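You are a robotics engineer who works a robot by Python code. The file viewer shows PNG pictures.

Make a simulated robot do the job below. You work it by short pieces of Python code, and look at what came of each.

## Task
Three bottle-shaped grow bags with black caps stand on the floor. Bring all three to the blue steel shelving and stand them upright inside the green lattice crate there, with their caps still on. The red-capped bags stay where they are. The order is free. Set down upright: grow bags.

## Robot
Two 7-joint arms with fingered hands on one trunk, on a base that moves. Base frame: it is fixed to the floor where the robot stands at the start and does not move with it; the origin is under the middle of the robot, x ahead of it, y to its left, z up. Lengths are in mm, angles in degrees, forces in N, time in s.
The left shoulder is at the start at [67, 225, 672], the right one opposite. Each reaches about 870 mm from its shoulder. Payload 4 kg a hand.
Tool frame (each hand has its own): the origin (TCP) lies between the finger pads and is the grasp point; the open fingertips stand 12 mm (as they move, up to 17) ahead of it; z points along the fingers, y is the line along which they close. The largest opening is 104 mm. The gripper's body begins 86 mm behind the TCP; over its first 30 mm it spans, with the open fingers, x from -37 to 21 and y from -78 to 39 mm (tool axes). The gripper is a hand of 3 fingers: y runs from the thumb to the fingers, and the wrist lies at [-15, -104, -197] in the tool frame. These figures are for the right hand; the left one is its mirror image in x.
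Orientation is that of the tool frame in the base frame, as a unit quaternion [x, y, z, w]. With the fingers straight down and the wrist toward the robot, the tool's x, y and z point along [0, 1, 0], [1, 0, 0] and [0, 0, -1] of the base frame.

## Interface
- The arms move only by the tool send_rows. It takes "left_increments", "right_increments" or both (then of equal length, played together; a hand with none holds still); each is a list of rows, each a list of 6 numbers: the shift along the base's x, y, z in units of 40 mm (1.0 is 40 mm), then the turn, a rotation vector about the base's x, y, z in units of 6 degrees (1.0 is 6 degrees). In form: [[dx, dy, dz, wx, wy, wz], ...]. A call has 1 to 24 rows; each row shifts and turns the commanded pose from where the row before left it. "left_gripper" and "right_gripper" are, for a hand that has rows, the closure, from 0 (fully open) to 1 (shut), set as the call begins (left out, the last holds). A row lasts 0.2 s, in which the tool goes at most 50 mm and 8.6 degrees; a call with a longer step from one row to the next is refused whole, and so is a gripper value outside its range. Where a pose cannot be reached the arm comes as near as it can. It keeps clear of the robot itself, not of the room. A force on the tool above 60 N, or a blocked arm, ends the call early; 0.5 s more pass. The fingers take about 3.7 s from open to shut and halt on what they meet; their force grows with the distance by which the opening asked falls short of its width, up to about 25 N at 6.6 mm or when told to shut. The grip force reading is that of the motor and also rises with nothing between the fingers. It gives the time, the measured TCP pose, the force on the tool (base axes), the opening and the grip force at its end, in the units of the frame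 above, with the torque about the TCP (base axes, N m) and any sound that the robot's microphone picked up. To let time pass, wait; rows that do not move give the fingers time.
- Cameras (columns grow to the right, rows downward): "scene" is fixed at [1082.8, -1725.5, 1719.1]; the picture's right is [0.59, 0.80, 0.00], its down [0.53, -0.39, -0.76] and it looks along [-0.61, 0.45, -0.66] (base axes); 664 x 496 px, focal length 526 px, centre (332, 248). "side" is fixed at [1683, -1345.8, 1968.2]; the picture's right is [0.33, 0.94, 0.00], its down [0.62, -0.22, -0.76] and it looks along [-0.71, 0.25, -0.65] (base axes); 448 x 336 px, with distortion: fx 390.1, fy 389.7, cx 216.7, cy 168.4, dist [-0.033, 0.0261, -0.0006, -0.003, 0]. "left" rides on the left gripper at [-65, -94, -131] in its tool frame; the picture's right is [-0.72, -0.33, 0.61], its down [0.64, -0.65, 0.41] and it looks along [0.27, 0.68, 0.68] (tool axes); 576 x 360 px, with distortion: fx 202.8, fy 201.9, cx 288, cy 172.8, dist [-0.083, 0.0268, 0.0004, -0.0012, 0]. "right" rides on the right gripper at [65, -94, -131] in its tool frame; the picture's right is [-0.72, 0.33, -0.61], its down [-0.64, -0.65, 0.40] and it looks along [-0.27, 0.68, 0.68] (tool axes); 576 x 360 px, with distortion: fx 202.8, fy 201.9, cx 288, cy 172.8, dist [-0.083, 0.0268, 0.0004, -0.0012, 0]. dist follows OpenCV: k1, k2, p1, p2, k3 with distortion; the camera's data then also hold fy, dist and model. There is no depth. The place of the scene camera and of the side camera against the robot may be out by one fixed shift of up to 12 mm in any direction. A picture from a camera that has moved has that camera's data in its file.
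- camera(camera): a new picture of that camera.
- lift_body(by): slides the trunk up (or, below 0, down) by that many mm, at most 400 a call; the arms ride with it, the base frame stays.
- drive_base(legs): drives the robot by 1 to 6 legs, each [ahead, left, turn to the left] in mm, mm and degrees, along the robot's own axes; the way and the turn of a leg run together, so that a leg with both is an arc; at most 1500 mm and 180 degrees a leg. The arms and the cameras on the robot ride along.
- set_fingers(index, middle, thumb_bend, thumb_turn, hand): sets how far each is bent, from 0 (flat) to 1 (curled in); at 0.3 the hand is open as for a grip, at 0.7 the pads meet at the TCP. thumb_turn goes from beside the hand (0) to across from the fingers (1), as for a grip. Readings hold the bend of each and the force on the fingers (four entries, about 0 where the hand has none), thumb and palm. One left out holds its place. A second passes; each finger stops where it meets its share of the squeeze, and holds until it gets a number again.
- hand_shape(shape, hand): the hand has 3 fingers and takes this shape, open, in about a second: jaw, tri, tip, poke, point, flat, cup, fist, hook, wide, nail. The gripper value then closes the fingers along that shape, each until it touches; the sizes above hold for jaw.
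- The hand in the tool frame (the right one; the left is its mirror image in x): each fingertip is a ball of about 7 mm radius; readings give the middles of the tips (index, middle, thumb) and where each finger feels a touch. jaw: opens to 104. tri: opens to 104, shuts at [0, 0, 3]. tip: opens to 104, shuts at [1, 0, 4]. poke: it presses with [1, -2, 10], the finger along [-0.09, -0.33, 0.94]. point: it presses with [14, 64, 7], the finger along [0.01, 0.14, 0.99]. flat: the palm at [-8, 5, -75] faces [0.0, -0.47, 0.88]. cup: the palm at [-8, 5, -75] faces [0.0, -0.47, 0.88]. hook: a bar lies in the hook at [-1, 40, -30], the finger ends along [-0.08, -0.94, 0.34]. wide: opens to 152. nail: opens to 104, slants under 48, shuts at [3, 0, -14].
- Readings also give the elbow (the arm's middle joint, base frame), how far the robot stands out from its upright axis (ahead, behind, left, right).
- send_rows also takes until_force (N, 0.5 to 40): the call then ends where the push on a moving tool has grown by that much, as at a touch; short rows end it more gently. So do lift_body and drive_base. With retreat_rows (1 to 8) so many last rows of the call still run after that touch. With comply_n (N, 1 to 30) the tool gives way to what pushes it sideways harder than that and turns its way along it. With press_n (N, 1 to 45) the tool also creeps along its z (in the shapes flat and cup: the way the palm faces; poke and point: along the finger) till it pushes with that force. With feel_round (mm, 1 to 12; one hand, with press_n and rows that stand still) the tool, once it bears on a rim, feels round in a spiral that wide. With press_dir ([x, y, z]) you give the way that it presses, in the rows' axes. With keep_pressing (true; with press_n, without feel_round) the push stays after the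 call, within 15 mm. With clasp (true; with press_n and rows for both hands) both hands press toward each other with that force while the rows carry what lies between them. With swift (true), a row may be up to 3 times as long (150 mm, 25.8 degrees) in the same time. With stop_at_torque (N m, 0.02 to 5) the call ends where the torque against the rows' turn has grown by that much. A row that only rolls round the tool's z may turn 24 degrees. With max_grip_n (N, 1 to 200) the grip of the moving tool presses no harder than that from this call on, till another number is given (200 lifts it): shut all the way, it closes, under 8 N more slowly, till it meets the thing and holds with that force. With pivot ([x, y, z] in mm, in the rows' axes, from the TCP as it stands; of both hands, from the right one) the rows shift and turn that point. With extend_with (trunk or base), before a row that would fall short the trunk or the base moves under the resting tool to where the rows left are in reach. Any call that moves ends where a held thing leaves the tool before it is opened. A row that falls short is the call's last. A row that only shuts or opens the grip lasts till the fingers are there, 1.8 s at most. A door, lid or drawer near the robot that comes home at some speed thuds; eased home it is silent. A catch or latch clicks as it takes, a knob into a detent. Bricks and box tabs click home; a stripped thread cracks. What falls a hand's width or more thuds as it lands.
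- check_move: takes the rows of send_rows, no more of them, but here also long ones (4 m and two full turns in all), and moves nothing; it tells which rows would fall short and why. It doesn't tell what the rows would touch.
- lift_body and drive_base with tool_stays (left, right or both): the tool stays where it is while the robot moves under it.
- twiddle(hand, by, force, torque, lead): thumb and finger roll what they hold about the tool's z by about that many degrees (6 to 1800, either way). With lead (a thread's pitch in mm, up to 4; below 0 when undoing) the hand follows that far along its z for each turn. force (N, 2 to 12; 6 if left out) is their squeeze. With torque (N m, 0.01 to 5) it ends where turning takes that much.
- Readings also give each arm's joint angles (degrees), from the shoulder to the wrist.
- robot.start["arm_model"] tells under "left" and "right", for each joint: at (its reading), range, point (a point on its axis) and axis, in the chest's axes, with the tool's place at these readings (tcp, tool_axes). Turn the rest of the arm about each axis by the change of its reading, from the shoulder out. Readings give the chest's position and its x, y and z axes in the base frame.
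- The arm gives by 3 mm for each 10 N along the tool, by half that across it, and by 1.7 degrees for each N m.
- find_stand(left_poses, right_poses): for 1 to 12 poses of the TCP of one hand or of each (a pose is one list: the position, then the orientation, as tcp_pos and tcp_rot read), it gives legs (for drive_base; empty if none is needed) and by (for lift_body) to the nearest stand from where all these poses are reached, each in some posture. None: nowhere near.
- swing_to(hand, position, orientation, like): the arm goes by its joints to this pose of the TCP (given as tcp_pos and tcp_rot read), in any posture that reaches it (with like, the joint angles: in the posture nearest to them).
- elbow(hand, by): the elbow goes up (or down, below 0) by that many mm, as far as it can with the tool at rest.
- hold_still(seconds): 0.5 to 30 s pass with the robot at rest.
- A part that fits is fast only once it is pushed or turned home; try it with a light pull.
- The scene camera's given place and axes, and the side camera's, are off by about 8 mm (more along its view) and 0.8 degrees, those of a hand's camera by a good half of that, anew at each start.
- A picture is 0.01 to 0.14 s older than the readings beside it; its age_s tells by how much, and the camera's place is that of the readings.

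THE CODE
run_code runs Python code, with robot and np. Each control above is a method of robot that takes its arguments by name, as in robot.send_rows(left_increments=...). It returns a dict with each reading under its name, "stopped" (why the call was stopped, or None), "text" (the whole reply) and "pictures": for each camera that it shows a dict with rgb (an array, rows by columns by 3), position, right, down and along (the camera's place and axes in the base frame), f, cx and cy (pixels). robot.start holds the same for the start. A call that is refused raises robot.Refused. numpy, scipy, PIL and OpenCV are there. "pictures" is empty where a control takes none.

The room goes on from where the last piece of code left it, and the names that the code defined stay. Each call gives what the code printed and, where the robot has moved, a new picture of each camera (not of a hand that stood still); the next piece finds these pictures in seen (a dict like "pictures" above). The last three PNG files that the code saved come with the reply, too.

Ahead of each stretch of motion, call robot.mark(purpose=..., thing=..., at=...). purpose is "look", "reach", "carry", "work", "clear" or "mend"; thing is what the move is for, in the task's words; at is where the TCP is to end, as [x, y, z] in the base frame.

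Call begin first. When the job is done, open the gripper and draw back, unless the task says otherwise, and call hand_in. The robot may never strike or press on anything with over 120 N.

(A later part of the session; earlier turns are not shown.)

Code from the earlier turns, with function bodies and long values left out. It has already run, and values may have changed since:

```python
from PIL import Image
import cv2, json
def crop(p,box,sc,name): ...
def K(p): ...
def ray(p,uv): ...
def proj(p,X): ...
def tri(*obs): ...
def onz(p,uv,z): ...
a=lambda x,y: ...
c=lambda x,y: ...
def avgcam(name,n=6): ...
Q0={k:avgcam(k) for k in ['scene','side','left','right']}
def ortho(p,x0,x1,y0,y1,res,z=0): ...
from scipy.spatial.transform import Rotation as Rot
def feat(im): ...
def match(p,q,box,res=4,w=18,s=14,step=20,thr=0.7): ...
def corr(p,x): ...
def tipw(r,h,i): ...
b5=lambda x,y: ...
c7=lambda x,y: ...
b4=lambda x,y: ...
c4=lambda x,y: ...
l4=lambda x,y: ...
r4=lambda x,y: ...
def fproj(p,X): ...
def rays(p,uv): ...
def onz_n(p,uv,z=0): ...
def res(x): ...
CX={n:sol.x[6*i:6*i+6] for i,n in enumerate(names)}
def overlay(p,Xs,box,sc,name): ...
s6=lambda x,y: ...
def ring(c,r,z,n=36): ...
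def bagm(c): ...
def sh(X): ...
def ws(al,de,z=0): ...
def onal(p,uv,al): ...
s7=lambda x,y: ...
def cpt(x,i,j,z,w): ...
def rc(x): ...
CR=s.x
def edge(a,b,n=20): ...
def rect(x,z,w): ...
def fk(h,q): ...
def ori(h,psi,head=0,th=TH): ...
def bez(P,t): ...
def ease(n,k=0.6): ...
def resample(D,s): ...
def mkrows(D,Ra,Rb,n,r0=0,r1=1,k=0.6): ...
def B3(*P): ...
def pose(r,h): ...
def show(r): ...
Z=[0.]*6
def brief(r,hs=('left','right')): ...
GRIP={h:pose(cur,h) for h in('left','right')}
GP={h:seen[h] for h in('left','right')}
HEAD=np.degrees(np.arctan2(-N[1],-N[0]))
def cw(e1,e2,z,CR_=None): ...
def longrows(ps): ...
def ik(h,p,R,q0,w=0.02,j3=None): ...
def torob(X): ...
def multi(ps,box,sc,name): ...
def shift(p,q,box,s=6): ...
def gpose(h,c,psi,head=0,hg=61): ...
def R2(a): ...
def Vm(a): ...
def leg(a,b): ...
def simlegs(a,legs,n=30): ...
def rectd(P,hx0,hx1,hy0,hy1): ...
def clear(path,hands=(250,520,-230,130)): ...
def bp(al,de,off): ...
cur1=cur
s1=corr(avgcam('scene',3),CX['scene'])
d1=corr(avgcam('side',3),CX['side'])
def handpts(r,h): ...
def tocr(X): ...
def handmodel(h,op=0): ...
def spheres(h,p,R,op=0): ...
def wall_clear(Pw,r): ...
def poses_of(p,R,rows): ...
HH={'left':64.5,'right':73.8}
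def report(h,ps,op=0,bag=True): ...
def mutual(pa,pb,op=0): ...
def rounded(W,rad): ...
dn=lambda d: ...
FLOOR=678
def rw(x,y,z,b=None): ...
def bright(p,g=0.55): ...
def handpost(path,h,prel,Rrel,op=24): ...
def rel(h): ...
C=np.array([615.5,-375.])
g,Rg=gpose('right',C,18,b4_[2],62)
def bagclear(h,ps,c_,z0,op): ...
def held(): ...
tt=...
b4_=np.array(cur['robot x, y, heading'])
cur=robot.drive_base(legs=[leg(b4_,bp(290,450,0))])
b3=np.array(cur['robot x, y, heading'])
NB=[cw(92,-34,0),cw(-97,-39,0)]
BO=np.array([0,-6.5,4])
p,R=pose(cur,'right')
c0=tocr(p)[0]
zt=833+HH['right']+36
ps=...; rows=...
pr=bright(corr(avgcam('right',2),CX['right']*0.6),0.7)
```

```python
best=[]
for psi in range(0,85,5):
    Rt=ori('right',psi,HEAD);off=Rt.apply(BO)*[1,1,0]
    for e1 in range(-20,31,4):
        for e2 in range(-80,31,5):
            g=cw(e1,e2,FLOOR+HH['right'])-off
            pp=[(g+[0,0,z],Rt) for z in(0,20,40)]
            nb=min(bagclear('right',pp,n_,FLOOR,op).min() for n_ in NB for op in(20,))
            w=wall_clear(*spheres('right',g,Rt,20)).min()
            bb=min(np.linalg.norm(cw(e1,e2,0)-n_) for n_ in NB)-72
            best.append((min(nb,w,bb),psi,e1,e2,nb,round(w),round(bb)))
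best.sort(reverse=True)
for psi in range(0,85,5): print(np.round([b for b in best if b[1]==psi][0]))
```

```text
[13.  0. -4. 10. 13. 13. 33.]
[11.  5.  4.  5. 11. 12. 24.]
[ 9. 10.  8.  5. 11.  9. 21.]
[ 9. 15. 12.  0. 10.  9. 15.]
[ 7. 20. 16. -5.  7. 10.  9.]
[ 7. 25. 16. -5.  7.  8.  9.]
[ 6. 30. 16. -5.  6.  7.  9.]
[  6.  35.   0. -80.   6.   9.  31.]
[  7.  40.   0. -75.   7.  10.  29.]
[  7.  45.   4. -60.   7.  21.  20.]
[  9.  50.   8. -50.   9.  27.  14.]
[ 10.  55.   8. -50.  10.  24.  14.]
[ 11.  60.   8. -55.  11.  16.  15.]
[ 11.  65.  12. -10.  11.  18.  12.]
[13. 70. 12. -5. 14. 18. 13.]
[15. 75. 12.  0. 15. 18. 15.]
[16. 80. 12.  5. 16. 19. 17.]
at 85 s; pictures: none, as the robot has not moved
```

```python
def handmodel(h,op=0):
    of,ot=(op if isinstance(op,tuple) else (op,op))
    m=[(-11,35+of,4,9),(6,35+of,4,9),(0,-35-ot,3,10),(-14,50+of*.5,-25,11),(6,50+of*.5,-25,11),(-18,30,-68,14),(12,30,-68,14),(-14,0,-100,20),(-15,-35,-120,26),(-16,40+of*.25,-46,11),
       (0,-45-ot*.8,-22,12),(0,-48-ot*.4,-55,14),(-5,-55,-95,22),(-15,-71,-153,38),(-15,-104,-197,51),(70,-108,-145,20),(50,-108,-172,10)]
    m=np.array(m,float)
    if h=='left': m[:,0]*=-1
    return m
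best=[];OP=(9,22)
for psi in range(30,85,5):
    Rt=ori('right',psi,HEAD);off=Rt.apply(BO)*[1,1,0]
    for e1 in range(-6,23,2):
        for e2 in range(-80,31,5):
            g=cw(e1,e2,FLOOR+HH['right'])-off
            pp=[(g+[0,0,z],Rt) for z in(0,20,40)]
            nb=min(bagclear('right',pp,n_,FLOOR,OP).min() for n_ in NB)
            w=wall_clear(*spheres('right',g,Rt,OP)).min()
            bb=min(np.linalg.norm(cw(e1,e2,0)-n_) for n_ in NB)-72
            best.append((min(nb,w,bb),psi,e1,e2,nb,round(w),round(bb)))
best.sort(reverse=True)
for psi in range(30,85,5):
    b=[b for b in best if b[1]==psi][0];Rt=ori('right',psi,HEAD);print(np.round(b),end=' ');report('right',[(cw(b[2],b[3],FLOOR+HH['right'])-Rt.apply(BO)*[1,1,0],Rt)],op=OP)
```

```text
[  7.  30.  16. -10.   7.  10.   8.] right hand-wall 10 top 236 bag-wall 83 arm-post 102 j6 -73.0 qend [ 42.   3. -25.  61. -18. -73. 107.] 0.0
[ 6. 35. 18. -5.  9.  6.  7.] right hand-wall 6 top 236 bag-wall 88 arm-post 96 j6 -70.0 qend [ 40.   4. -26.  65. -16. -70. 102.] 0.0
[  7.  40.   0. -80.   7.  11.  31.] right hand-wall 11 top 236 bag-wall 13 arm-post 83 j6 -51.0 qend [ 57.   3. -23.  34.  -9. -51.  98.] 0.1
[  8.  45.  -2. -80.   9.   8.  31.] right hand-wall 8 top 236 bag-wall 12 arm-post 72 j6 -49.0 qend [ 55.   5. -22.  37.  -5. -49.  91.] 0.1
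[ 10.  50.   2. -75.  11.  10.  27.] right hand-wall 10 top 236 bag-wall 17 arm-post 65 j6 -48.0 qend [ 53.   6. -22.  40.  -1. -48.  84.] 0.0
[ 10.  55.   8. -60.  10.  22.  16.] right hand-wall 22 top 236 bag-wall 31 arm-post 55 j6 -49.0 qend [ 49.   8. -23.  48.   4. -49.  78.] 0.0
[ 12.  60.  10. -55.  12.  23.  13.] right hand-wall 23 top 236 bag-wall 36 arm-post 48 j6 -47.0 qend [ 48.   9. -23.  50.   9. -47.  71.] 0.0
[ 12.  65.  12. -60.  12.  14.  12.] right hand-wall 14 top 236 bag-wall 31 arm-post 43 j6 -44.0 qend [ 50.  10. -22.  46.  15. -44.  62.] 0.0
[11. 70. 16.  0. 13. 14. 11.] right hand-wall 14 top 236 bag-wall 90 arm-post 32 j6 -52.0 qend [ 38.  15. -25.  68.  17. -52.  61.] 0.0
[14. 75. 14.  5. 14. 14. 15.] right hand-wall 14 top 236 bag-wall 95 arm-post 22 j6 -51.0 qend [ 38.  16. -24.  68.  23. -51.  53.] 0.0
[15. 80. 14.  5. 16. 19. 15.] right hand-wall 19 top 236 bag-wall 95 arm-post 16 j6 -50.0 qend [ 39.  16. -23.  66.  29. -50.  44.] 0.0
at 85 s; pictures: none, as the robot has not moved
```

```python
def drawsph(p,Pw,r,box,sc,name):
    im=np.array(Image.fromarray(p['rgb']).crop(box).resize(((box[2]-box[0])*sc,(box[3]-box[1])*sc),Image.BICUBIC))
    for X,rr,u in zip(Pw,r,proj(p,Pw)):
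        cv2.circle(im,(int((u[0]+.5-box[0])*sc),int((u[1]+.5-box[1])*sc)),int(rr*p['f']/((X-p['position'])@p['along'])*sc),(255,0,0),1)
    Image.fromarray(im).save(name)
P1,r1=spheres('right',*pose(cur1,'right'),op=-2);P2,r2=spheres('left',*pose(cur1,'left'),op=-2)
drawsph(s1,np.vstack([P1,P2]),np.r_[r1,r2],(180,195,420,420),5,'a.png')
drawsph(d1,np.vstack([P1,P2]),np.r_[r1,r2],(60,110,180,235),8,'b.png')
```

```text
at 85 s; pictures: a.png, b.png
```

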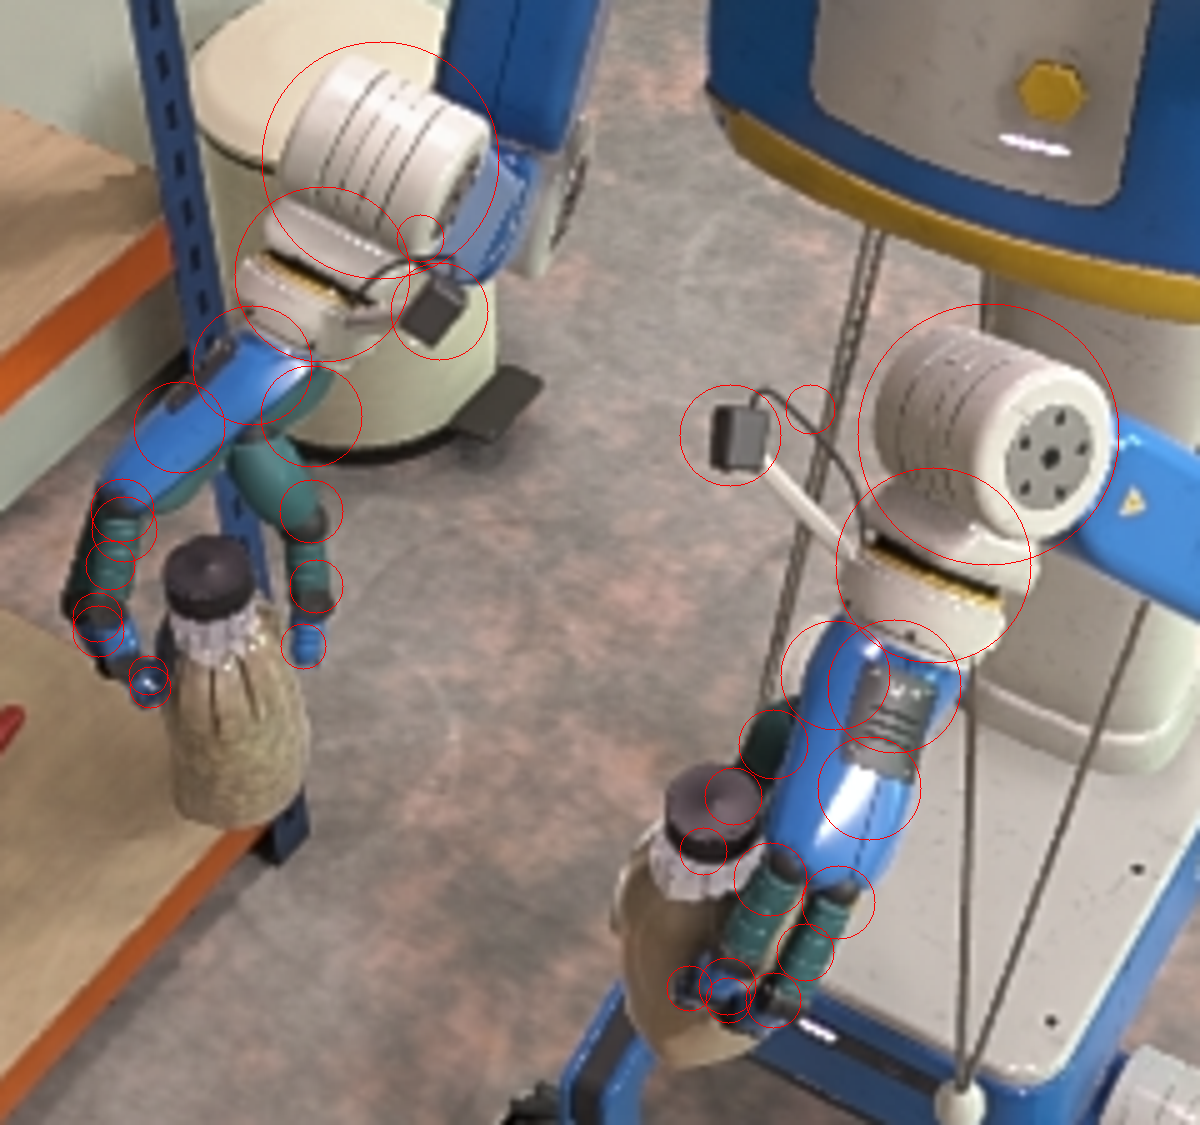

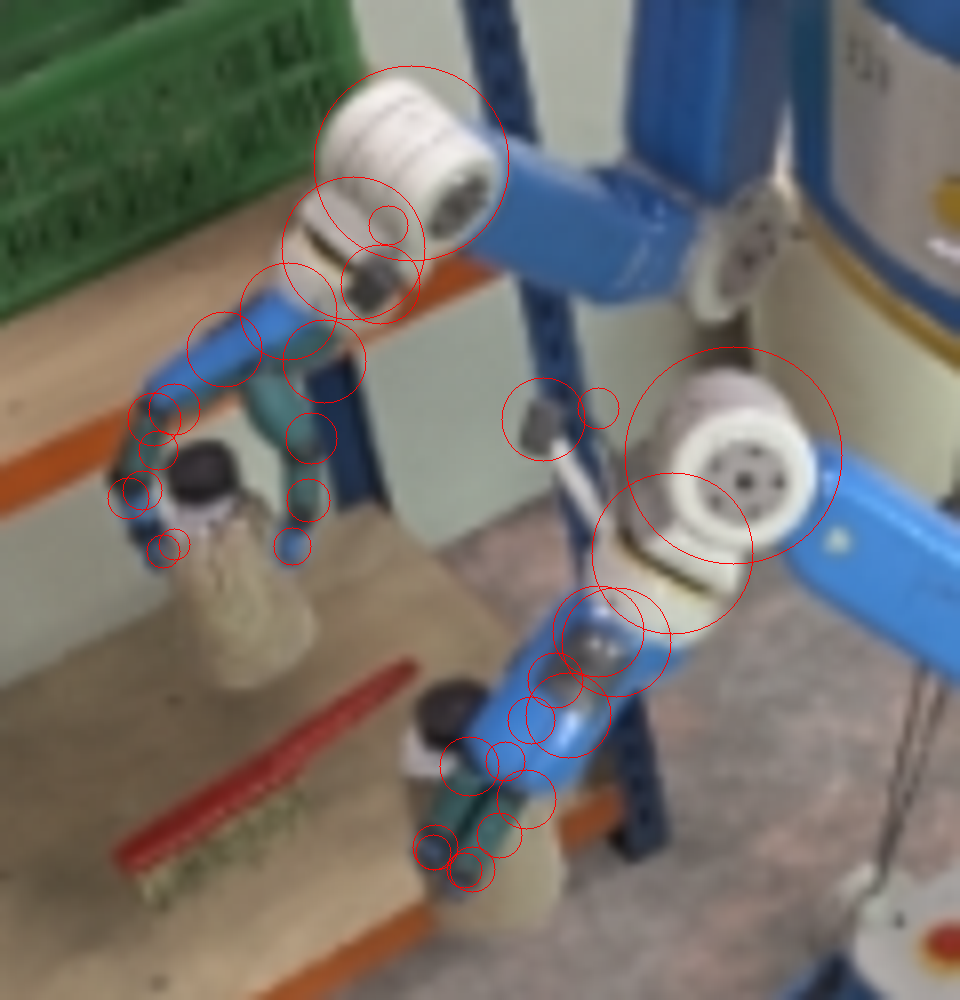

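```python
def handmodel(h,op=0):
    of,ot=(op if isinstance(op,tuple) else (op,op))
    m=[]
    for xt,xp,xm in((-11,-12,-14),(6,9,12)):
        J=np.array([(xt,35+of,4,8),(xt,45+of*.8,-11,9),(xp,51+of*.5,-32,10.5),(xm,33,-76,11)],float)
        m+=list(J)+[(J[2]+J[3])/2,(J[1]+J[2])/2]
    m+=[(0,-35-ot,3,10),(-12,15,-88,16),(-14,0,-100,19),(-15,-35,-120,24),(0,-45-ot*.8,-22,12),(0,-48-ot*.4,-55,14),(0,-35,-80,20),(-15,-55,-122,24),(-15,-71,-153,38),(-15,-104,-197,51),(70,-108,-145,20),(50,-108,-172,10)]
    m=np.array(m,float)
    if h=='left': m[:,0]*=-1
    return m
PROF=np.array([(38,0),(38,15),(35,40),(35,85),(32,95),(25,104),(20,110),(19,136),(0,136)],float)
PROF=np.vstack([np.linspace(a_,b_,10) for a_,b_ in zip(PROF[:-1],PROF[1:])])
def bagclear(h,ps,c_,z0,op):
    d=[]
    for p_,R_ in ps:
        Pw,r=spheres(h,p_,R_,op);q=np.c_[np.linalg.norm(Pw[:,:2]-np.array(c_)[:2],axis=1),Pw[:,2]-z0]
        ins=(q[:,1]<136)&(q[:,0]<np.interp(q[:,1],PROF[:-10,1],PROF[:-10,0]))
        d.append((np.linalg.norm(q[:,None]-PROF[None],axis=2).min(1)*np.where(ins,-1,1)-r).min())
    return np.round(d,1)
def armpost(ps):
    q=np.array(cur['right_joint angles']);ch=np.array(cur['chest position']);Rc=Rot.from_euler('z',cur['robot x, y, heading'][2],degrees=True);po=[];qs=[];es=[]
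    for p_,R_ in ps:
        q,e=ik('right',Rc.inv().apply(p_-ch),Rc.inv()*R_,q);J=Rc.apply(fk('right',q)[2])+ch;qs.append(q);es.append(e)
        po.append(min([rectd(sh(X),-32,0,-32,0)-40 for X in np.linspace(J[3],J[5],16)]+[rectd(sh(J[3]),-32,0,-32,0)-75,rectd(sh(J[5]),-32,0,-32,0)-53]))
    return round(min(po)),np.min(qs,0)[5].round(),q.round(),round(max(es),1)
def placepath(psi,e1,e2,n=22):
    Rt=ori('right',psi,HEAD);off=Rt.apply(BO)*[1,1,0]
    D=rounded([p,cw(c0[0]+15,c0[1]-78,zt),cw(e1,e2,zt)-off,cw(e1,e2,FLOOR+HH['right']+8)-off],[40,65])
    return mkrows(D,R,Rt,n,0.05,0.62,k=0.7)
for psi in (-30,-15,0,15,45,60,70,80,90,100):
    Rt=ori('right',psi,HEAD);off=Rt.apply(BO)*[1,1,0];best=[]
    for e1 in range(-21,40,3):
        for e2 in range(-80,61,5):
            g=cw(e1,e2,FLOOR+HH['right'])-off
            pp=[(g+[0,0,z],Rt) for z in(0,20)]
            nb=min(bagclear('right',pp,n_,FLOOR,OP).min() for n_ in NB)
            w=wall_clear(*spheres('right',g,Rt,OP)).min()
            bb=min(np.linalg.norm(cw(e1,e2,0)-n_) for n_ in NB)-74
            best.append((min(nb,w,bb),psi,e1,e2,nb,round(w),round(bb)))
    b=max(best);print(np.round(b),armpost(poses_of(p,R,placepath(psi,b[2],b[3]))))
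```

```text
[ 26. -30. -21.  30.  26.  28.  29.] (141, np.float64(-115.0), array([ 72., -16.,  44.,  11., -79., -90., 157.]), np.float64(12.4))
[ 21. -15. -21.  20.  27.  21.  22.] (151, np.float64(-115.0), array([ 56., -15.,   7.,  36., -54., -91., 138.]), np.float64(0.0))
[15.  0. -6.  5. 15. 17. 27.] (144, np.float64(-115.0), array([ 49., -13.,  -2.,  47., -48., -85., 125.]), np.float64(0.0))
[ 9. 15.  9.  0. 11.  9. 16.] (127, np.float64(-115.0), array([ 43.,  -9., -10.,  57., -39., -79., 112.]), np.float64(0.0))
[  9.  45.   0. -75.   9.  13.  27.] (45, np.float64(-114.0), array([ 53.,   3., -16.,  41.,  -9., -52.,  87.]), np.float64(0.0))
[ 13.  60.   9. -60.  13.  18.  13.] (36, np.float64(-111.0), array([ 48.,   6., -15.,  49.,   5., -48.,  65.]), np.float64(0.0))
[12. 70. 12.  0. 12. 14. 13.] (39, np.float64(-107.0), array([ 36.,  10., -16.,  69.,  14., -55.,  54.]), np.float64(0.0))
[15. 80. 12.  5. 17. 19. 15.] (23, np.float64(-105.0), array([ 37.,  12., -15.,  67.,  26., -53.,  38.]), np.float64(0.0))
[22. 90.  9. 15. 22. 22. 22.] (8, np.float64(-102.0), array([ 38.,  13., -13.,  65.,  37., -54.,  23.]), np.float64(0.0))
[ 26. 100.   9.  25.  29.  26.  28.] (-6, np.float64(-99.0), array([ 40.,  14., -12.,  61.,  48., -57.,   9.]), np.float64(0.0))
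at 85 s; pictures: none, as the robot has not moved
```

```python
for psi,e1,e2 in[(-10,-14,15),(-12,-16,18)]:
    Rt=ori('right',psi,HEAD);off=Rt.apply(BO)*[1,1,0]
    D=rounded([p,cw(c0[0]+4,c0[1]-78,zt),cw(e1,e2,zt)-off,cw(e1,e2,FLOOR+HH['right']+8)-off],[40,60])
    rows=mkrows(D,R,Rt,24,0.36,0.76,k=0.7);ps=poses_of(p,R,rows);report('right',ps,op=(-7,6));report('right',ps[-1:],op=OP)
    print([bagclear('right',ps,n_,FLOOR,(-7,6)).min() for n_ in NB],[[bagclear('right',ps[-6:],n_,FLOOR,o).min() for n_ in NB] for o in (OP,20)],mutual([pose(cur,'left')]*len(ps),ps,20),armpost(ps),np.abs(rows).max(0).round(2))
    print([round(np.linalg.norm(cw(e1,e2,0)-n_)) for n_ in NB],robot.check_move(right_increments=rows)['text'].split('right fingertips')[0])
```

```text
right hand-wall 25 top 45 bag-wall 33 arm-post 112 j6 -115.0 qend [ 54.  -9. -14.  40. -34. -93. 138.] 0.0
right hand-wall 25 top 228 bag-wall 80 arm-post 138 j6 -95.0 qend [ 55.  -6. -22.  40. -25. -95. 141.] 0.1
[np.float64(33.2), np.float64(31.8)] [[np.float64(22.1), np.float64(26.2)], [np.float64(23.5), np.float64(24.3)]] 70 (90, np.float64(-115.0), array([ 54.,  -9., -14.,  40., -34., -93., 138.]), np.float64(0.0)) [0.66 0.32 0.63 0.   0.   1.09]
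[117, 99] every row is in reach

right hand-wall 25 top 45 bag-wall 33 arm-post 113 j6 -115.0 qend [ 54.  -9. -13.  39. -35. -94. 140.] 0.0
right hand-wall 25 top 228 bag-wall 77 arm-post 139 j6 -96.0 qend [ 55.  -6. -22.  39. -25. -96. 142.] 0.1
[np.float64(35.5), np.float64(33.9)] [[np.float64(24.2), np.float64(29.6)], [np.float64(25.6), np.float64(28.6)]] 70 (91, np.float64(-115.0), array([ 54.,  -9., -13.,  39., -35., -94., 140.]), np.float64(0.0)) [0.65 0.31 0.63 0.   0.   1.13]
[120, 99] every row is in reach
at 85 s; pictures: scene, side
```

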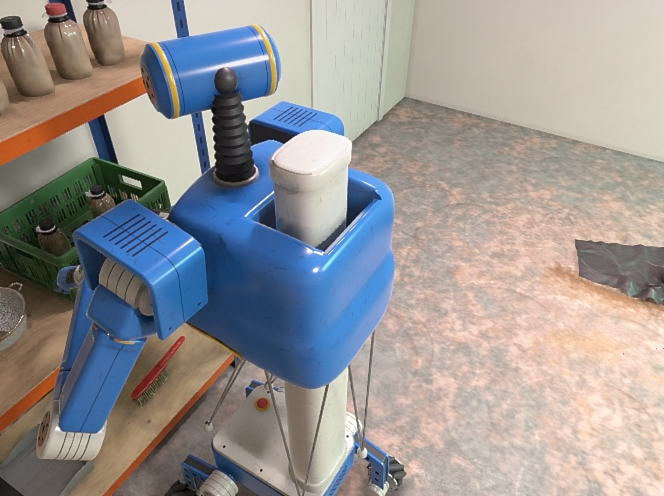

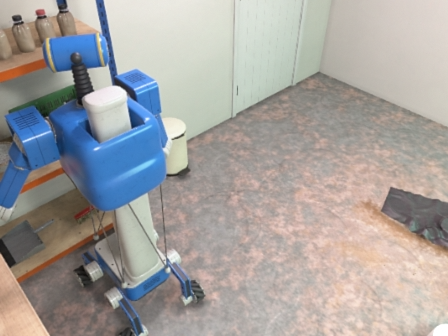

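```python
from scipy.interpolate import PchipInterpolator as PI
def rows_psi(D,Ra,keys,n,k=0.7):
    P=resample(D,ease(n,k));f=PI(*zip(*keys));Rs=[Ra]+[ori('right',float(f(i/n)),HEAD) for i in range(1,n+1)]
    return [[float(x) for x in list((P[i+1]-P[i])/40)+list(np.degrees((Rs[i+1]*Rs[i].inv()).as_rotvec())/6)] for i in range(n)]
def jprof(ps):
    q=np.array(cur['right_joint angles']);ch=np.array(cur['chest position']);Rc=Rot.from_euler('z',cur['robot x, y, heading'][2],degrees=True);qs=[]
    for p_,R_ in ps:
        q,e=ik('right',Rc.inv().apply(p_-ch),Rc.inv()*R_,q);qs.append(q)
    return np.round(qs)
psi,e1,e2=-10,-14,15
Rt=ori('right',psi,HEAD);off=Rt.apply(BO)*[1,1,0]
D=rounded([p,cw(c0[0]+4,c0[1]-82,zt-2),cw(e1,e2,zt-2)-off,cw(e1,e2,FLOOR+HH['right']+8)-off],[40,60])
for keys in ([(0,39.5),(0.3,47),(0.5,38),(0.85,-10),(1,-10)],[(0,39.5),(0.3,43),(0.45,40),(0.84,-10),(1,-10)]):
    rows=rows_psi(D,R,keys,24);ps=poses_of(p,R,rows);report('right',ps,op=(-7,6));print(jprof(ps)[:,5])
    print([bagclear('right',ps,n_,FLOOR,(-7,6)).min() for n_ in NB],armpost(ps),np.abs(rows).max(0).round(2),robot.check_move(right_increments=rows)['text'].split('right fingertips')[0])
```

```text
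right hand-wall 25 top 47 bag-wall 30 arm-post 83 j6 -111.0 qend [ 54.  -7. -18.  40. -30. -94. 139.] 0.0
[ -96.  -95.  -96.  -97.  -99. -101. -104. -107. -110. -111. -110. -108.
 -106. -105. -104. -103. -103. -103. -103. -103. -101.  -99.  -97.  -95.
  -94.]
[np.float64(33.2), np.float64(31.8)] (70, np.float64(-111.0), array([ 54.,  -7., -18.,  40., -30., -94., 139.]), np.float64(0.0)) [0.65 0.32 0.63 0.03 0.02 1.32] every row is in reach

right hand-wall 25 top 47 bag-wall 30 arm-post 90 j6 -113.0 qend [ 54.  -8. -16.  40. -32. -94. 139.] 0.0
[ -96.  -96.  -97.  -99. -101. -104. -107. -109. -112. -113. -111. -109.
 -107. -106. -105. -104. -104. -104. -104. -103. -101.  -99.  -97.  -95.
  -94.]
[np.float64(33.2), np.float64(31.8)] (75, np.float64(-113.0), array([ 54.,  -8., -16.,  40., -32., -94., 139.]), np.float64(0.0)) [0.65 0.32 0.63 0.03 0.02 1.28] every row is in reach
at 85 s; pictures: scene, side
```

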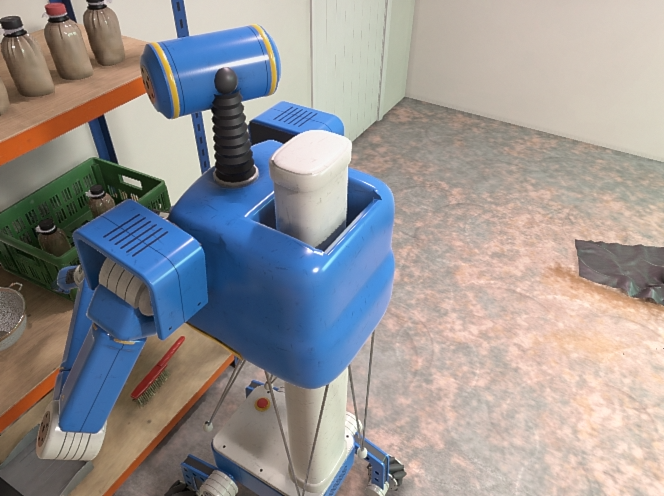

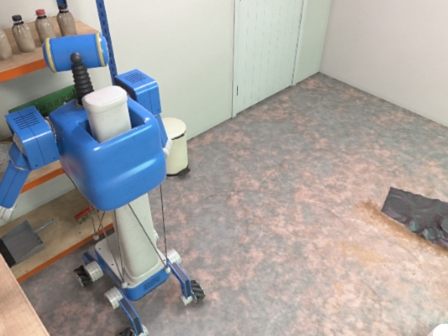

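```python
rows=rows_psi(D,R,[(0,39.5),(0.3,45),(0.48,39),(0.85,-10),(1,-10)],24);ps=poses_of(p,R,rows)
assert 'every row is in reach' in robot.check_move(right_increments=rows)['text']
robot.mark(purpose='carry',thing='third black-capped grow bag into the green lattice crate',at=[float(x) for x in ps[-1][0]-[0,0,8]])
cur=robot.send_rows(right_increments=rows);brief(cur,('right',))
err=pose(cur,'right')[0]-ps[-1][0];ae=np.degrees((pose(cur,'right')[1]*Rt.inv()).magnitude());print(err,ae)
if held() and np.linalg.norm(err)<6 and ae<2:
    cur=robot.send_rows(right_increments=[dn(2)]*8,until_force=2.5);brief(cur,('right',))
print(tocr(pose(cur,'right')[0])-[0,0,HH['right']])
pr=bright(corr(avgcam('right',2),CX['right']*0.6),0.6)
overlay(pr,rect(CR,CR[6],10)+sum([ring(n_,18,FLOOR+135,16) for n_ in NB],[]),(0,0,576,360),2,'a.png')
```

```text
t 90.1 stopped None base [397.9, -1361.5, -158.2] chest [396.5, -1361.3, 1120.0] out [732.0, 337.0, 483.0, 299.0]
right {'tcp_pos': [-296.4, -1536.9, 749.6], 'tcp_rot': [-0.107, 0.96, -0.027, -0.258], 'wrist_force': [0.3, 0.5, -3.7], 'ft_torque': [-0.02, -0.02, 0.02], 'grip_width': 53.7, 'grip_force': 15.2, 'bend': [0.55, 0.55, 0.46, 0.99], 'finger forces': [7.5, 4.1, 0.1, 0.0, 11.6, 0.0], 'fingertips': [[5.0, 27.0, 3.1], [-10.9, 27.2, 3.9], [1.3, -40.6, 2.7]], 'touch': [[5.0, 22.5, 3.0], [-9.5, 22.6, 4.2], [1.2, -35.7, 4.1]], 'joint angles': [57.9, -1.3, -36.0, 39.4, -10.3, -96.4, 145.8], 'elbow': [13.4, -1349.9, 964.6]}
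[-1.70520236 -0.18406977 -1.3       ] 0.3403766377253498
t 91.8 stopped stopped in row 6 (right hand): the force on the tool changed by as much as was asked; the commanded pose now lies on the row's line, as far along as the tool got base [397.9, -1361.4, -158.2] chest [396.8, -1361.2, 1119.7] out [731.0, 337.0, 483.0, 299.0]
right {'tcp_pos': [-295.4, -1537.7, 742.0], 'tcp_rot': [-0.107, 0.96, -0.026, -0.258], 'wrist_force': [-0.8, -0.2, -0.3], 'ft_torque': [0.08, -0.04, 0.04], 'grip_width': 52.5, 'grip_force': 15.0, 'bend': [0.54, 0.55, 0.46, 1.0], 'finger forces': [6.9, 4.3, 0.0, 0.1, 11.1, 0.0], 'fingertips': [[5.1, 27.1, 3.7], [-10.4, 27.5, 3.9], [0.1, -41.0, 2.9]], 'touch': [[4.7, 22.7, 3.1], [-10.4, 22.2, 4.2], [0.1, -35.7, 4.0]], 'joint angles': [58.8, -0.9, -39.5, 37.6, -6.7, -95.3, 147.7], 'elbow': [14.2, -1349.5, 967.1]}
stopped in row 6 (right hand) the force on the tool changed by as much as was asked; the commanded pose now lies on the row's line, as far along as the tool got
[[-19.26686644  17.41846417 677.1       ]]
at 92 s; pictures: scene, right, side, a.png
```

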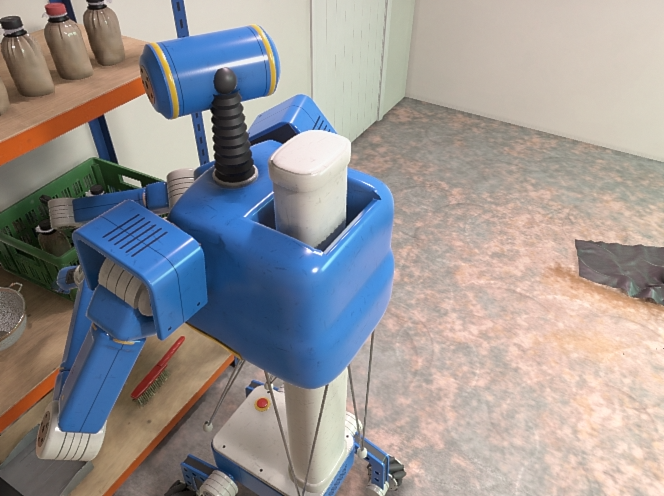

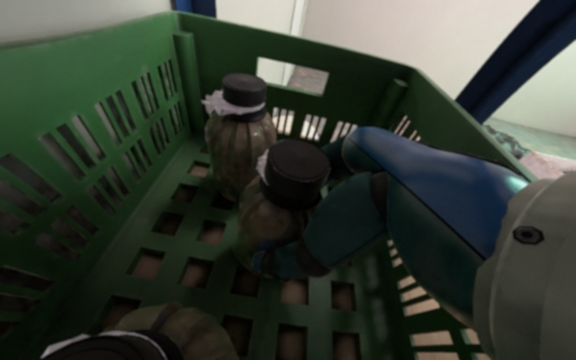

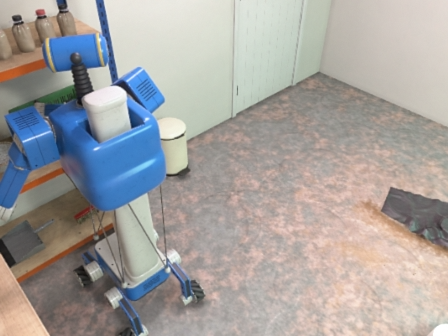

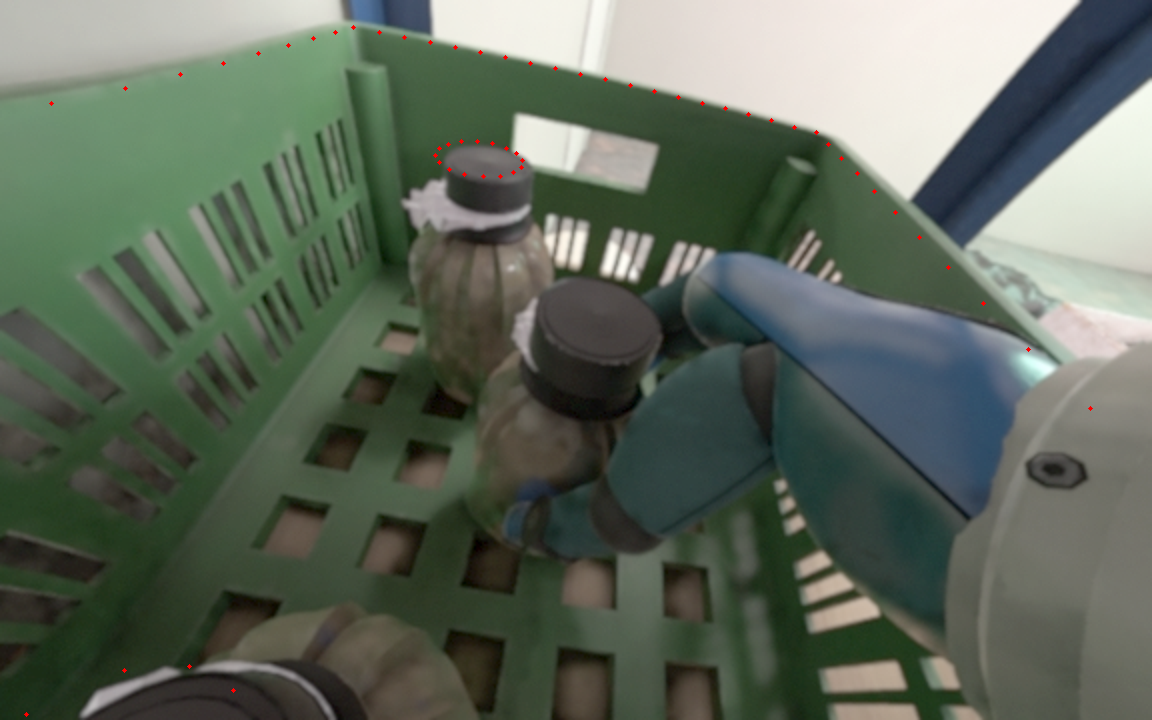

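```python
p,R=pose(cur,'right');C3=p+R.apply(BO)
END=rw(470,-135,850)
robot.mark(purpose='clear',thing='third grow bag standing in the green lattice crate',at=[float(x) for x in END])
cur=robot.send_rows(right_increments=[Z],right_gripper=0);brief(cur,('right',))
p,R=pose(cur,'right')
D=rounded([p,np.r_[p[:2]+R.apply([0,-5,0])[:2],890],rw(530,-120,888),END],[55,40])
rows=rows_psi(D,R,[(0,-10),(0.28,-10),(1,42)],18);ps=poses_of(p,R,rows);report('right',ps,op=24,bag=False);print(jprof(ps)[:,5])
cl=[bagclear('right',ps,n_,FLOOR,24).min() for n_ in NB+[C3]];m=mutual([pose(cur,'left')]*len(ps),ps,24)
tt=robot.check_move(right_increments=rows)['text'];print(cl,bagclear('right',ps,C3,FLOOR,24),m,armpost(ps),tt)
mid=robot.camera(camera='right')['pictures']['right'];crop(bright(mid,0.6),(150,50,420,330),3,'a.png')
if 'every row is in reach' in tt and cur['right_grip_width']>92 and max(cur['right_finger forces'])<0.5 and min(cl[:2])>15 and cl[2]>0 and m>25:
    cur=robot.send_rows(right_increments=rows);brief(cur)
```

```text
t 93.0 stopped None base [397.9, -1361.5, -158.2] chest [396.9, -1361.2, 1119.8] out [733.0, 337.0, 483.0, 299.0]
right {'tcp_pos': [-295.4, -1537.8, 742.3], 'tcp_rot': [-0.107, 0.96, -0.027, -0.258], 'wrist_force': [-0.4, -0.7, -0.6], 'mean force': [0.37, 0.18, -0.45], 'ft_torque': [0.03, -0.02, -0.01], 'grip_width': 101.8, 'grip_force': 0.1, 'bend': [0.31, 0.3, 0.3, 0.97], 'finger forces': [0.0, 0.0, 0.0, 0.0, 0.0, 0.0], 'fingertips': [[5.8, 58.4, 3.2], [-10.9, 58.8, 4.0], [-0.5, -59.9, 2.4]], 'joint angles': [58.7, -0.9, -39.5, 37.7, -6.6, -95.3, 147.7], 'elbow': [14.2, -1349.5, 967.1]}
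right hand-wall 19 top 90 bag-wall None arm-post 78 j6 -115.0 qend [  2.   9. -24. 138. -19. -99.  75.] 0.0
[ -95.  -96.  -98. -101. -104. -107. -110. -114. -115. -115. -115. -115.
 -115. -115. -113. -110. -107. -103.  -99.]
[np.float64(19.0), np.float64(22.8), np.float64(7.7)] [  7.7   7.9   8.5  11.9  22.   26.6  37.6  56.1  70.9  82.2  99.3 121.7
 146.7 164.7 176.3 184.1 188.9 191.3 190.1] 75 (52, np.float64(-115.0), array([  2.,   9., -24., 138., -19., -99.,  75.]), np.float64(0.0)) every row is in reach
right fingertips at the last pose, as now bent (base frame): [[-143.0, -1391.0, 850.0], [-138.0, -1378.0, 841.0], [-35.0, -1437.0, 848.0]]
t 97.3 stopped None base [397.9, -1361.4, -158.2] chest [398.0, -1360.4, 1118.7] out [527.0, 337.0, 482.0, 344.0]
left {'tcp_pos': [14.0, -1639.1, 803.5], 'tcp_rot': [0.918, -0.299, -0.247, -0.08], 'wrist_force': [-0.1, -0.6, -0.1], 'ft_torque': [-0.01, 0.0, 0.0], 'grip_width': 93.5, 'grip_force': 0.2, 'bend': [0.34, 0.33, 0.34, 0.98], 'finger forces': [0.0, 0.0, 0.1, 0.1, 0.0, 0.0], 'fingertips': [[-5.2, 54.8, 3.8], [11.5, 55.4, 4.2], [0.7, -56.5, 2.9]], 'joint angles': [7.8, 37.4, -35.5, 136.8, 0.8, -85.3, 94.3], 'elbow': [417.9, -1785.1, 864.3]}
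right {'tcp_pos': [-87.6, -1409.1, 850.0], 'tcp_rot': [-0.514, 0.819, -0.136, -0.218], 'wrist_force': [0.5, 0.6, 0.4], 'ft_torque': [0.04, 0.0, -0.03], 'grip_width': 101.8, 'grip_force': 0.1, 'bend': [0.31, 0.3, 0.3, 0.97], 'finger forces': [0.0, 0.0, 0.0, 0.0, 0.0, 0.0], 'fingertips': [[5.8, 58.4, 3.2], [-10.9, 58.8, 4.0], [-0.5, -59.9, 2.4]], 'joint angles': [3.5, 11.3, -24.6, 138.5, -18.5, -100.5, 77.6], 'elbow': [188.1, -1148.1, 808.5]}
at 97 s; pictures: scene, right, side, a.png
```

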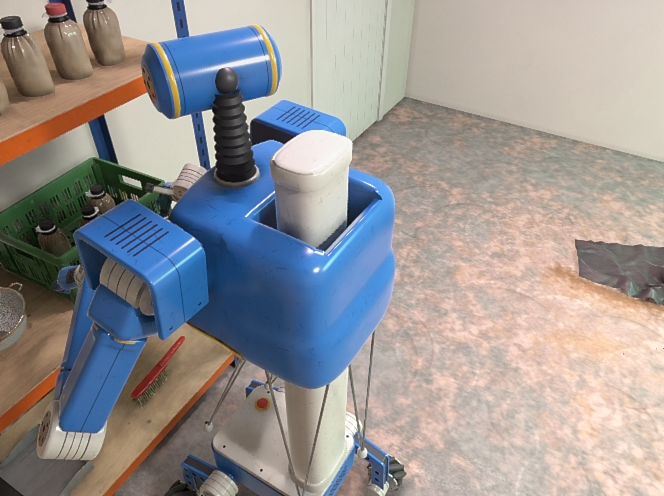

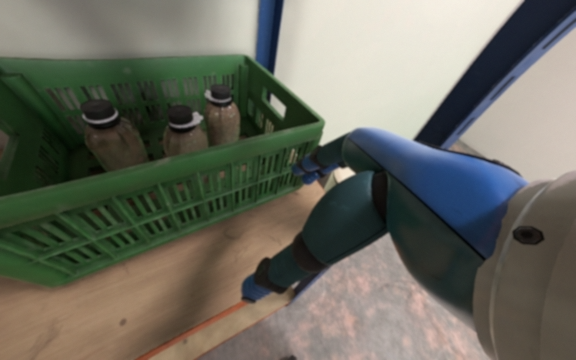

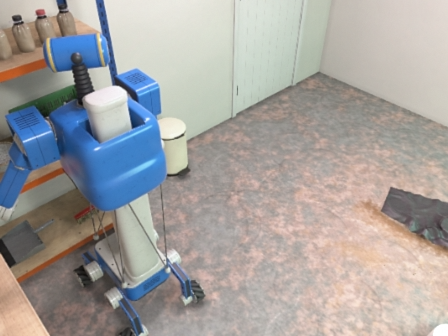

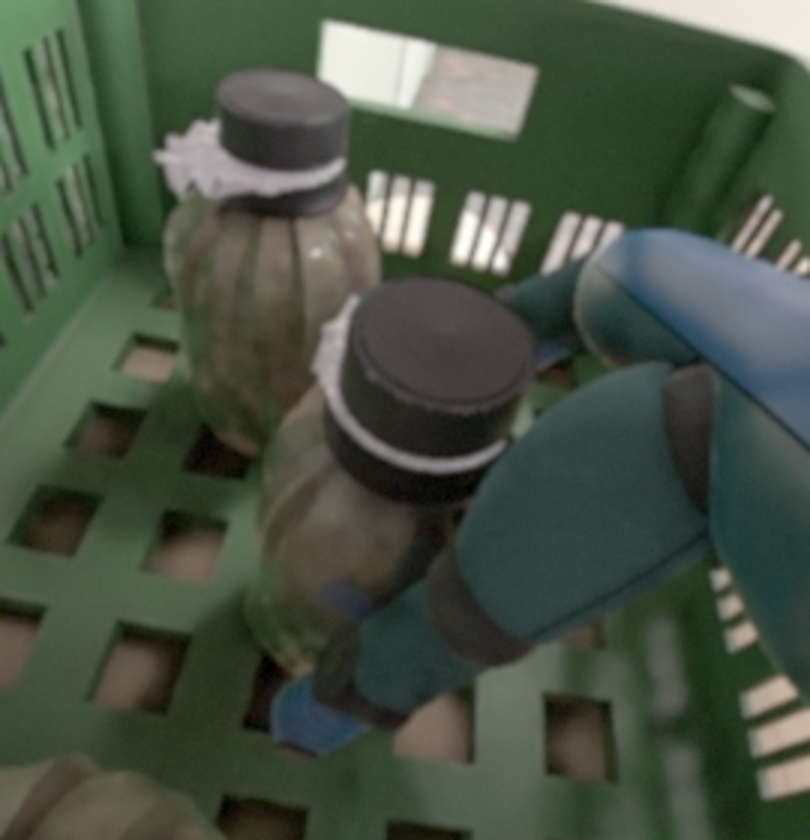

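```python
F={k:avgcam(k,3) for k in('left','right','scene')}
X=rect(CR,CR[6],10)+sum([ring(n_,18,FLOOR+135,14)+ring(n_,34,FLOOR+82,14) for n_ in NB+[C3]],[])
overlay(bright(corr(F['right'],CX['right']*0.6),0.6),X,(0,40,340,240),4,'a.png')
overlay(bright(corr(F['left'],CX['left']*0.6),0.6),X,(290,0,576,160),4,'b.png')
multi([Q0['scene'],F['scene']],(0,0,200,360),3,'c.png')
print(shift(Q0['scene'],F['scene'],(30,155,120,182)),shift(Q0['scene'],F['scene'],(8,8,125,100)))
```

```text
(0.03, 0.2, 0.96) (0.01, -0.04, 0.99)
at 97 s; pictures: a.png, b.png, c.png
```

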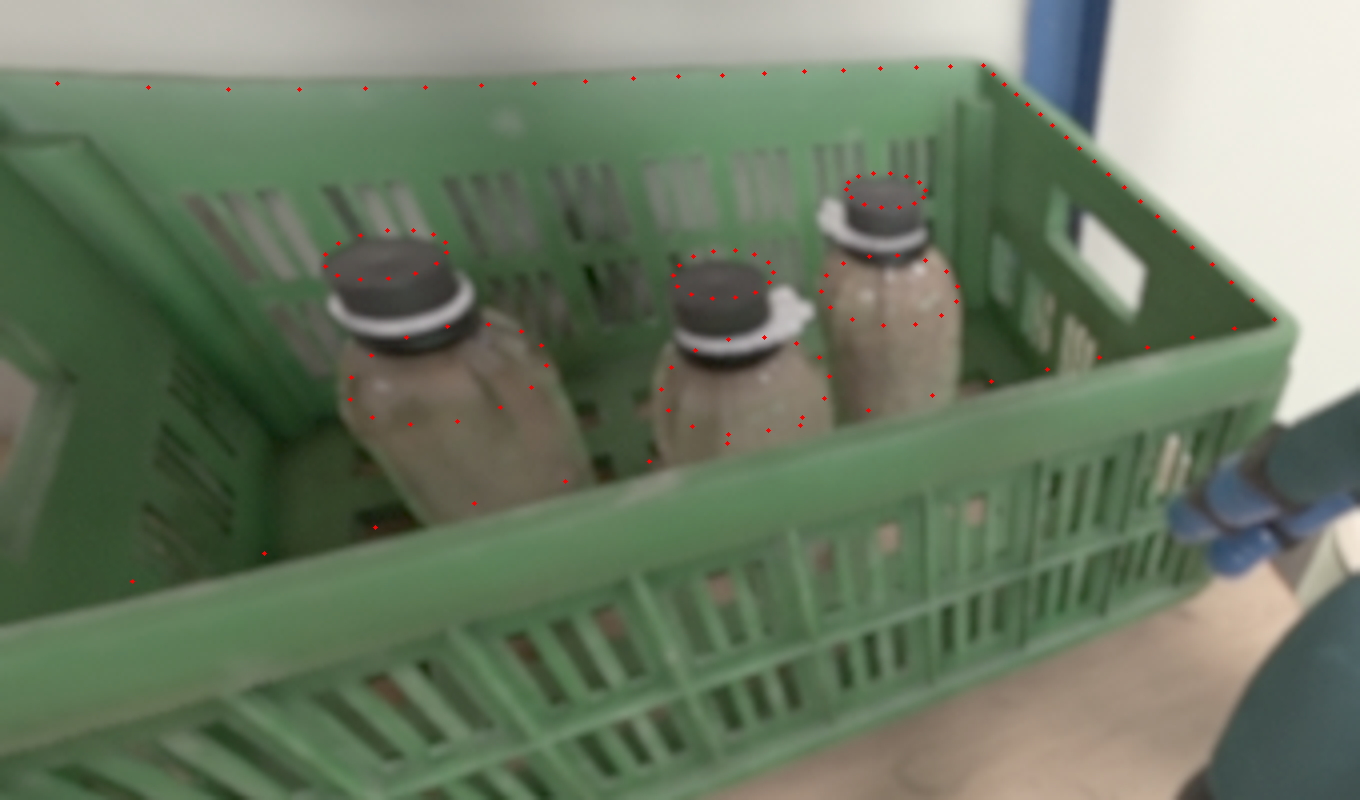

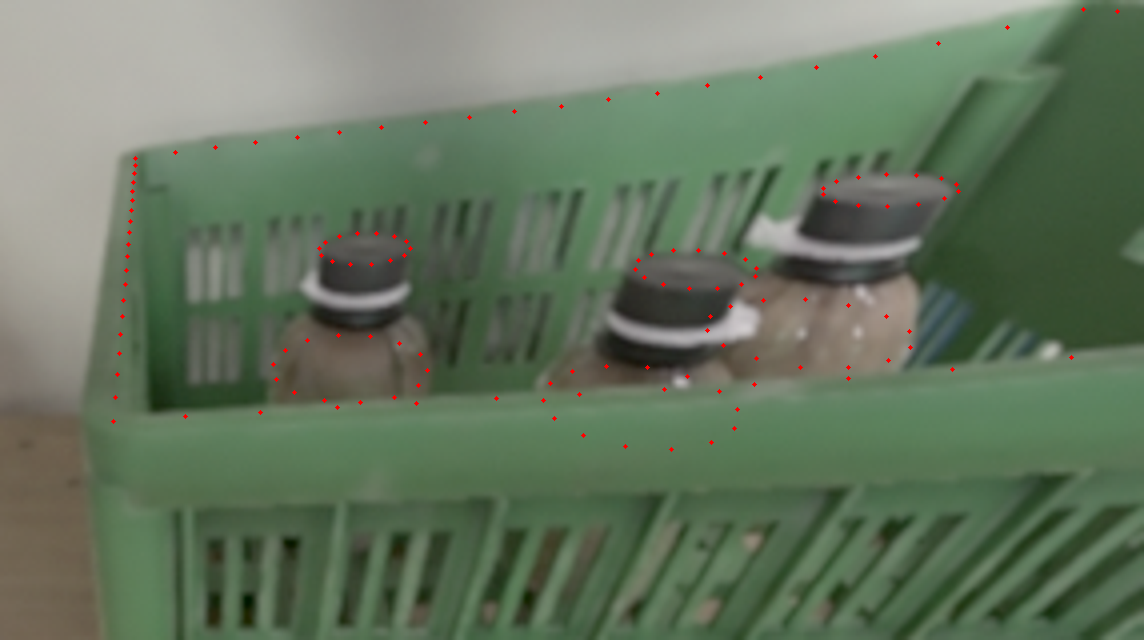

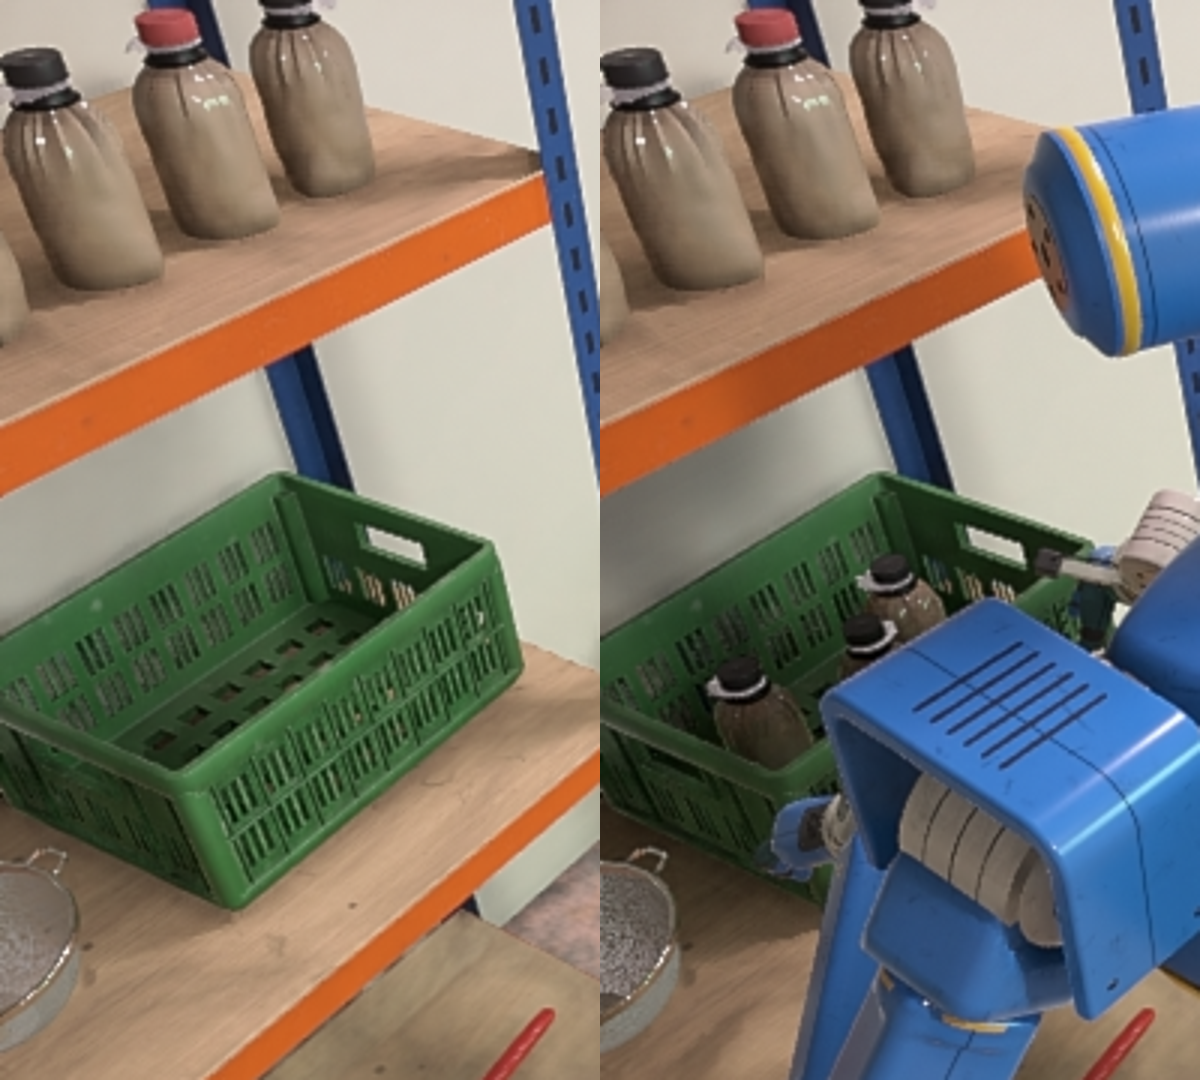

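Request:
hand_in()

```text
Handed in.
```

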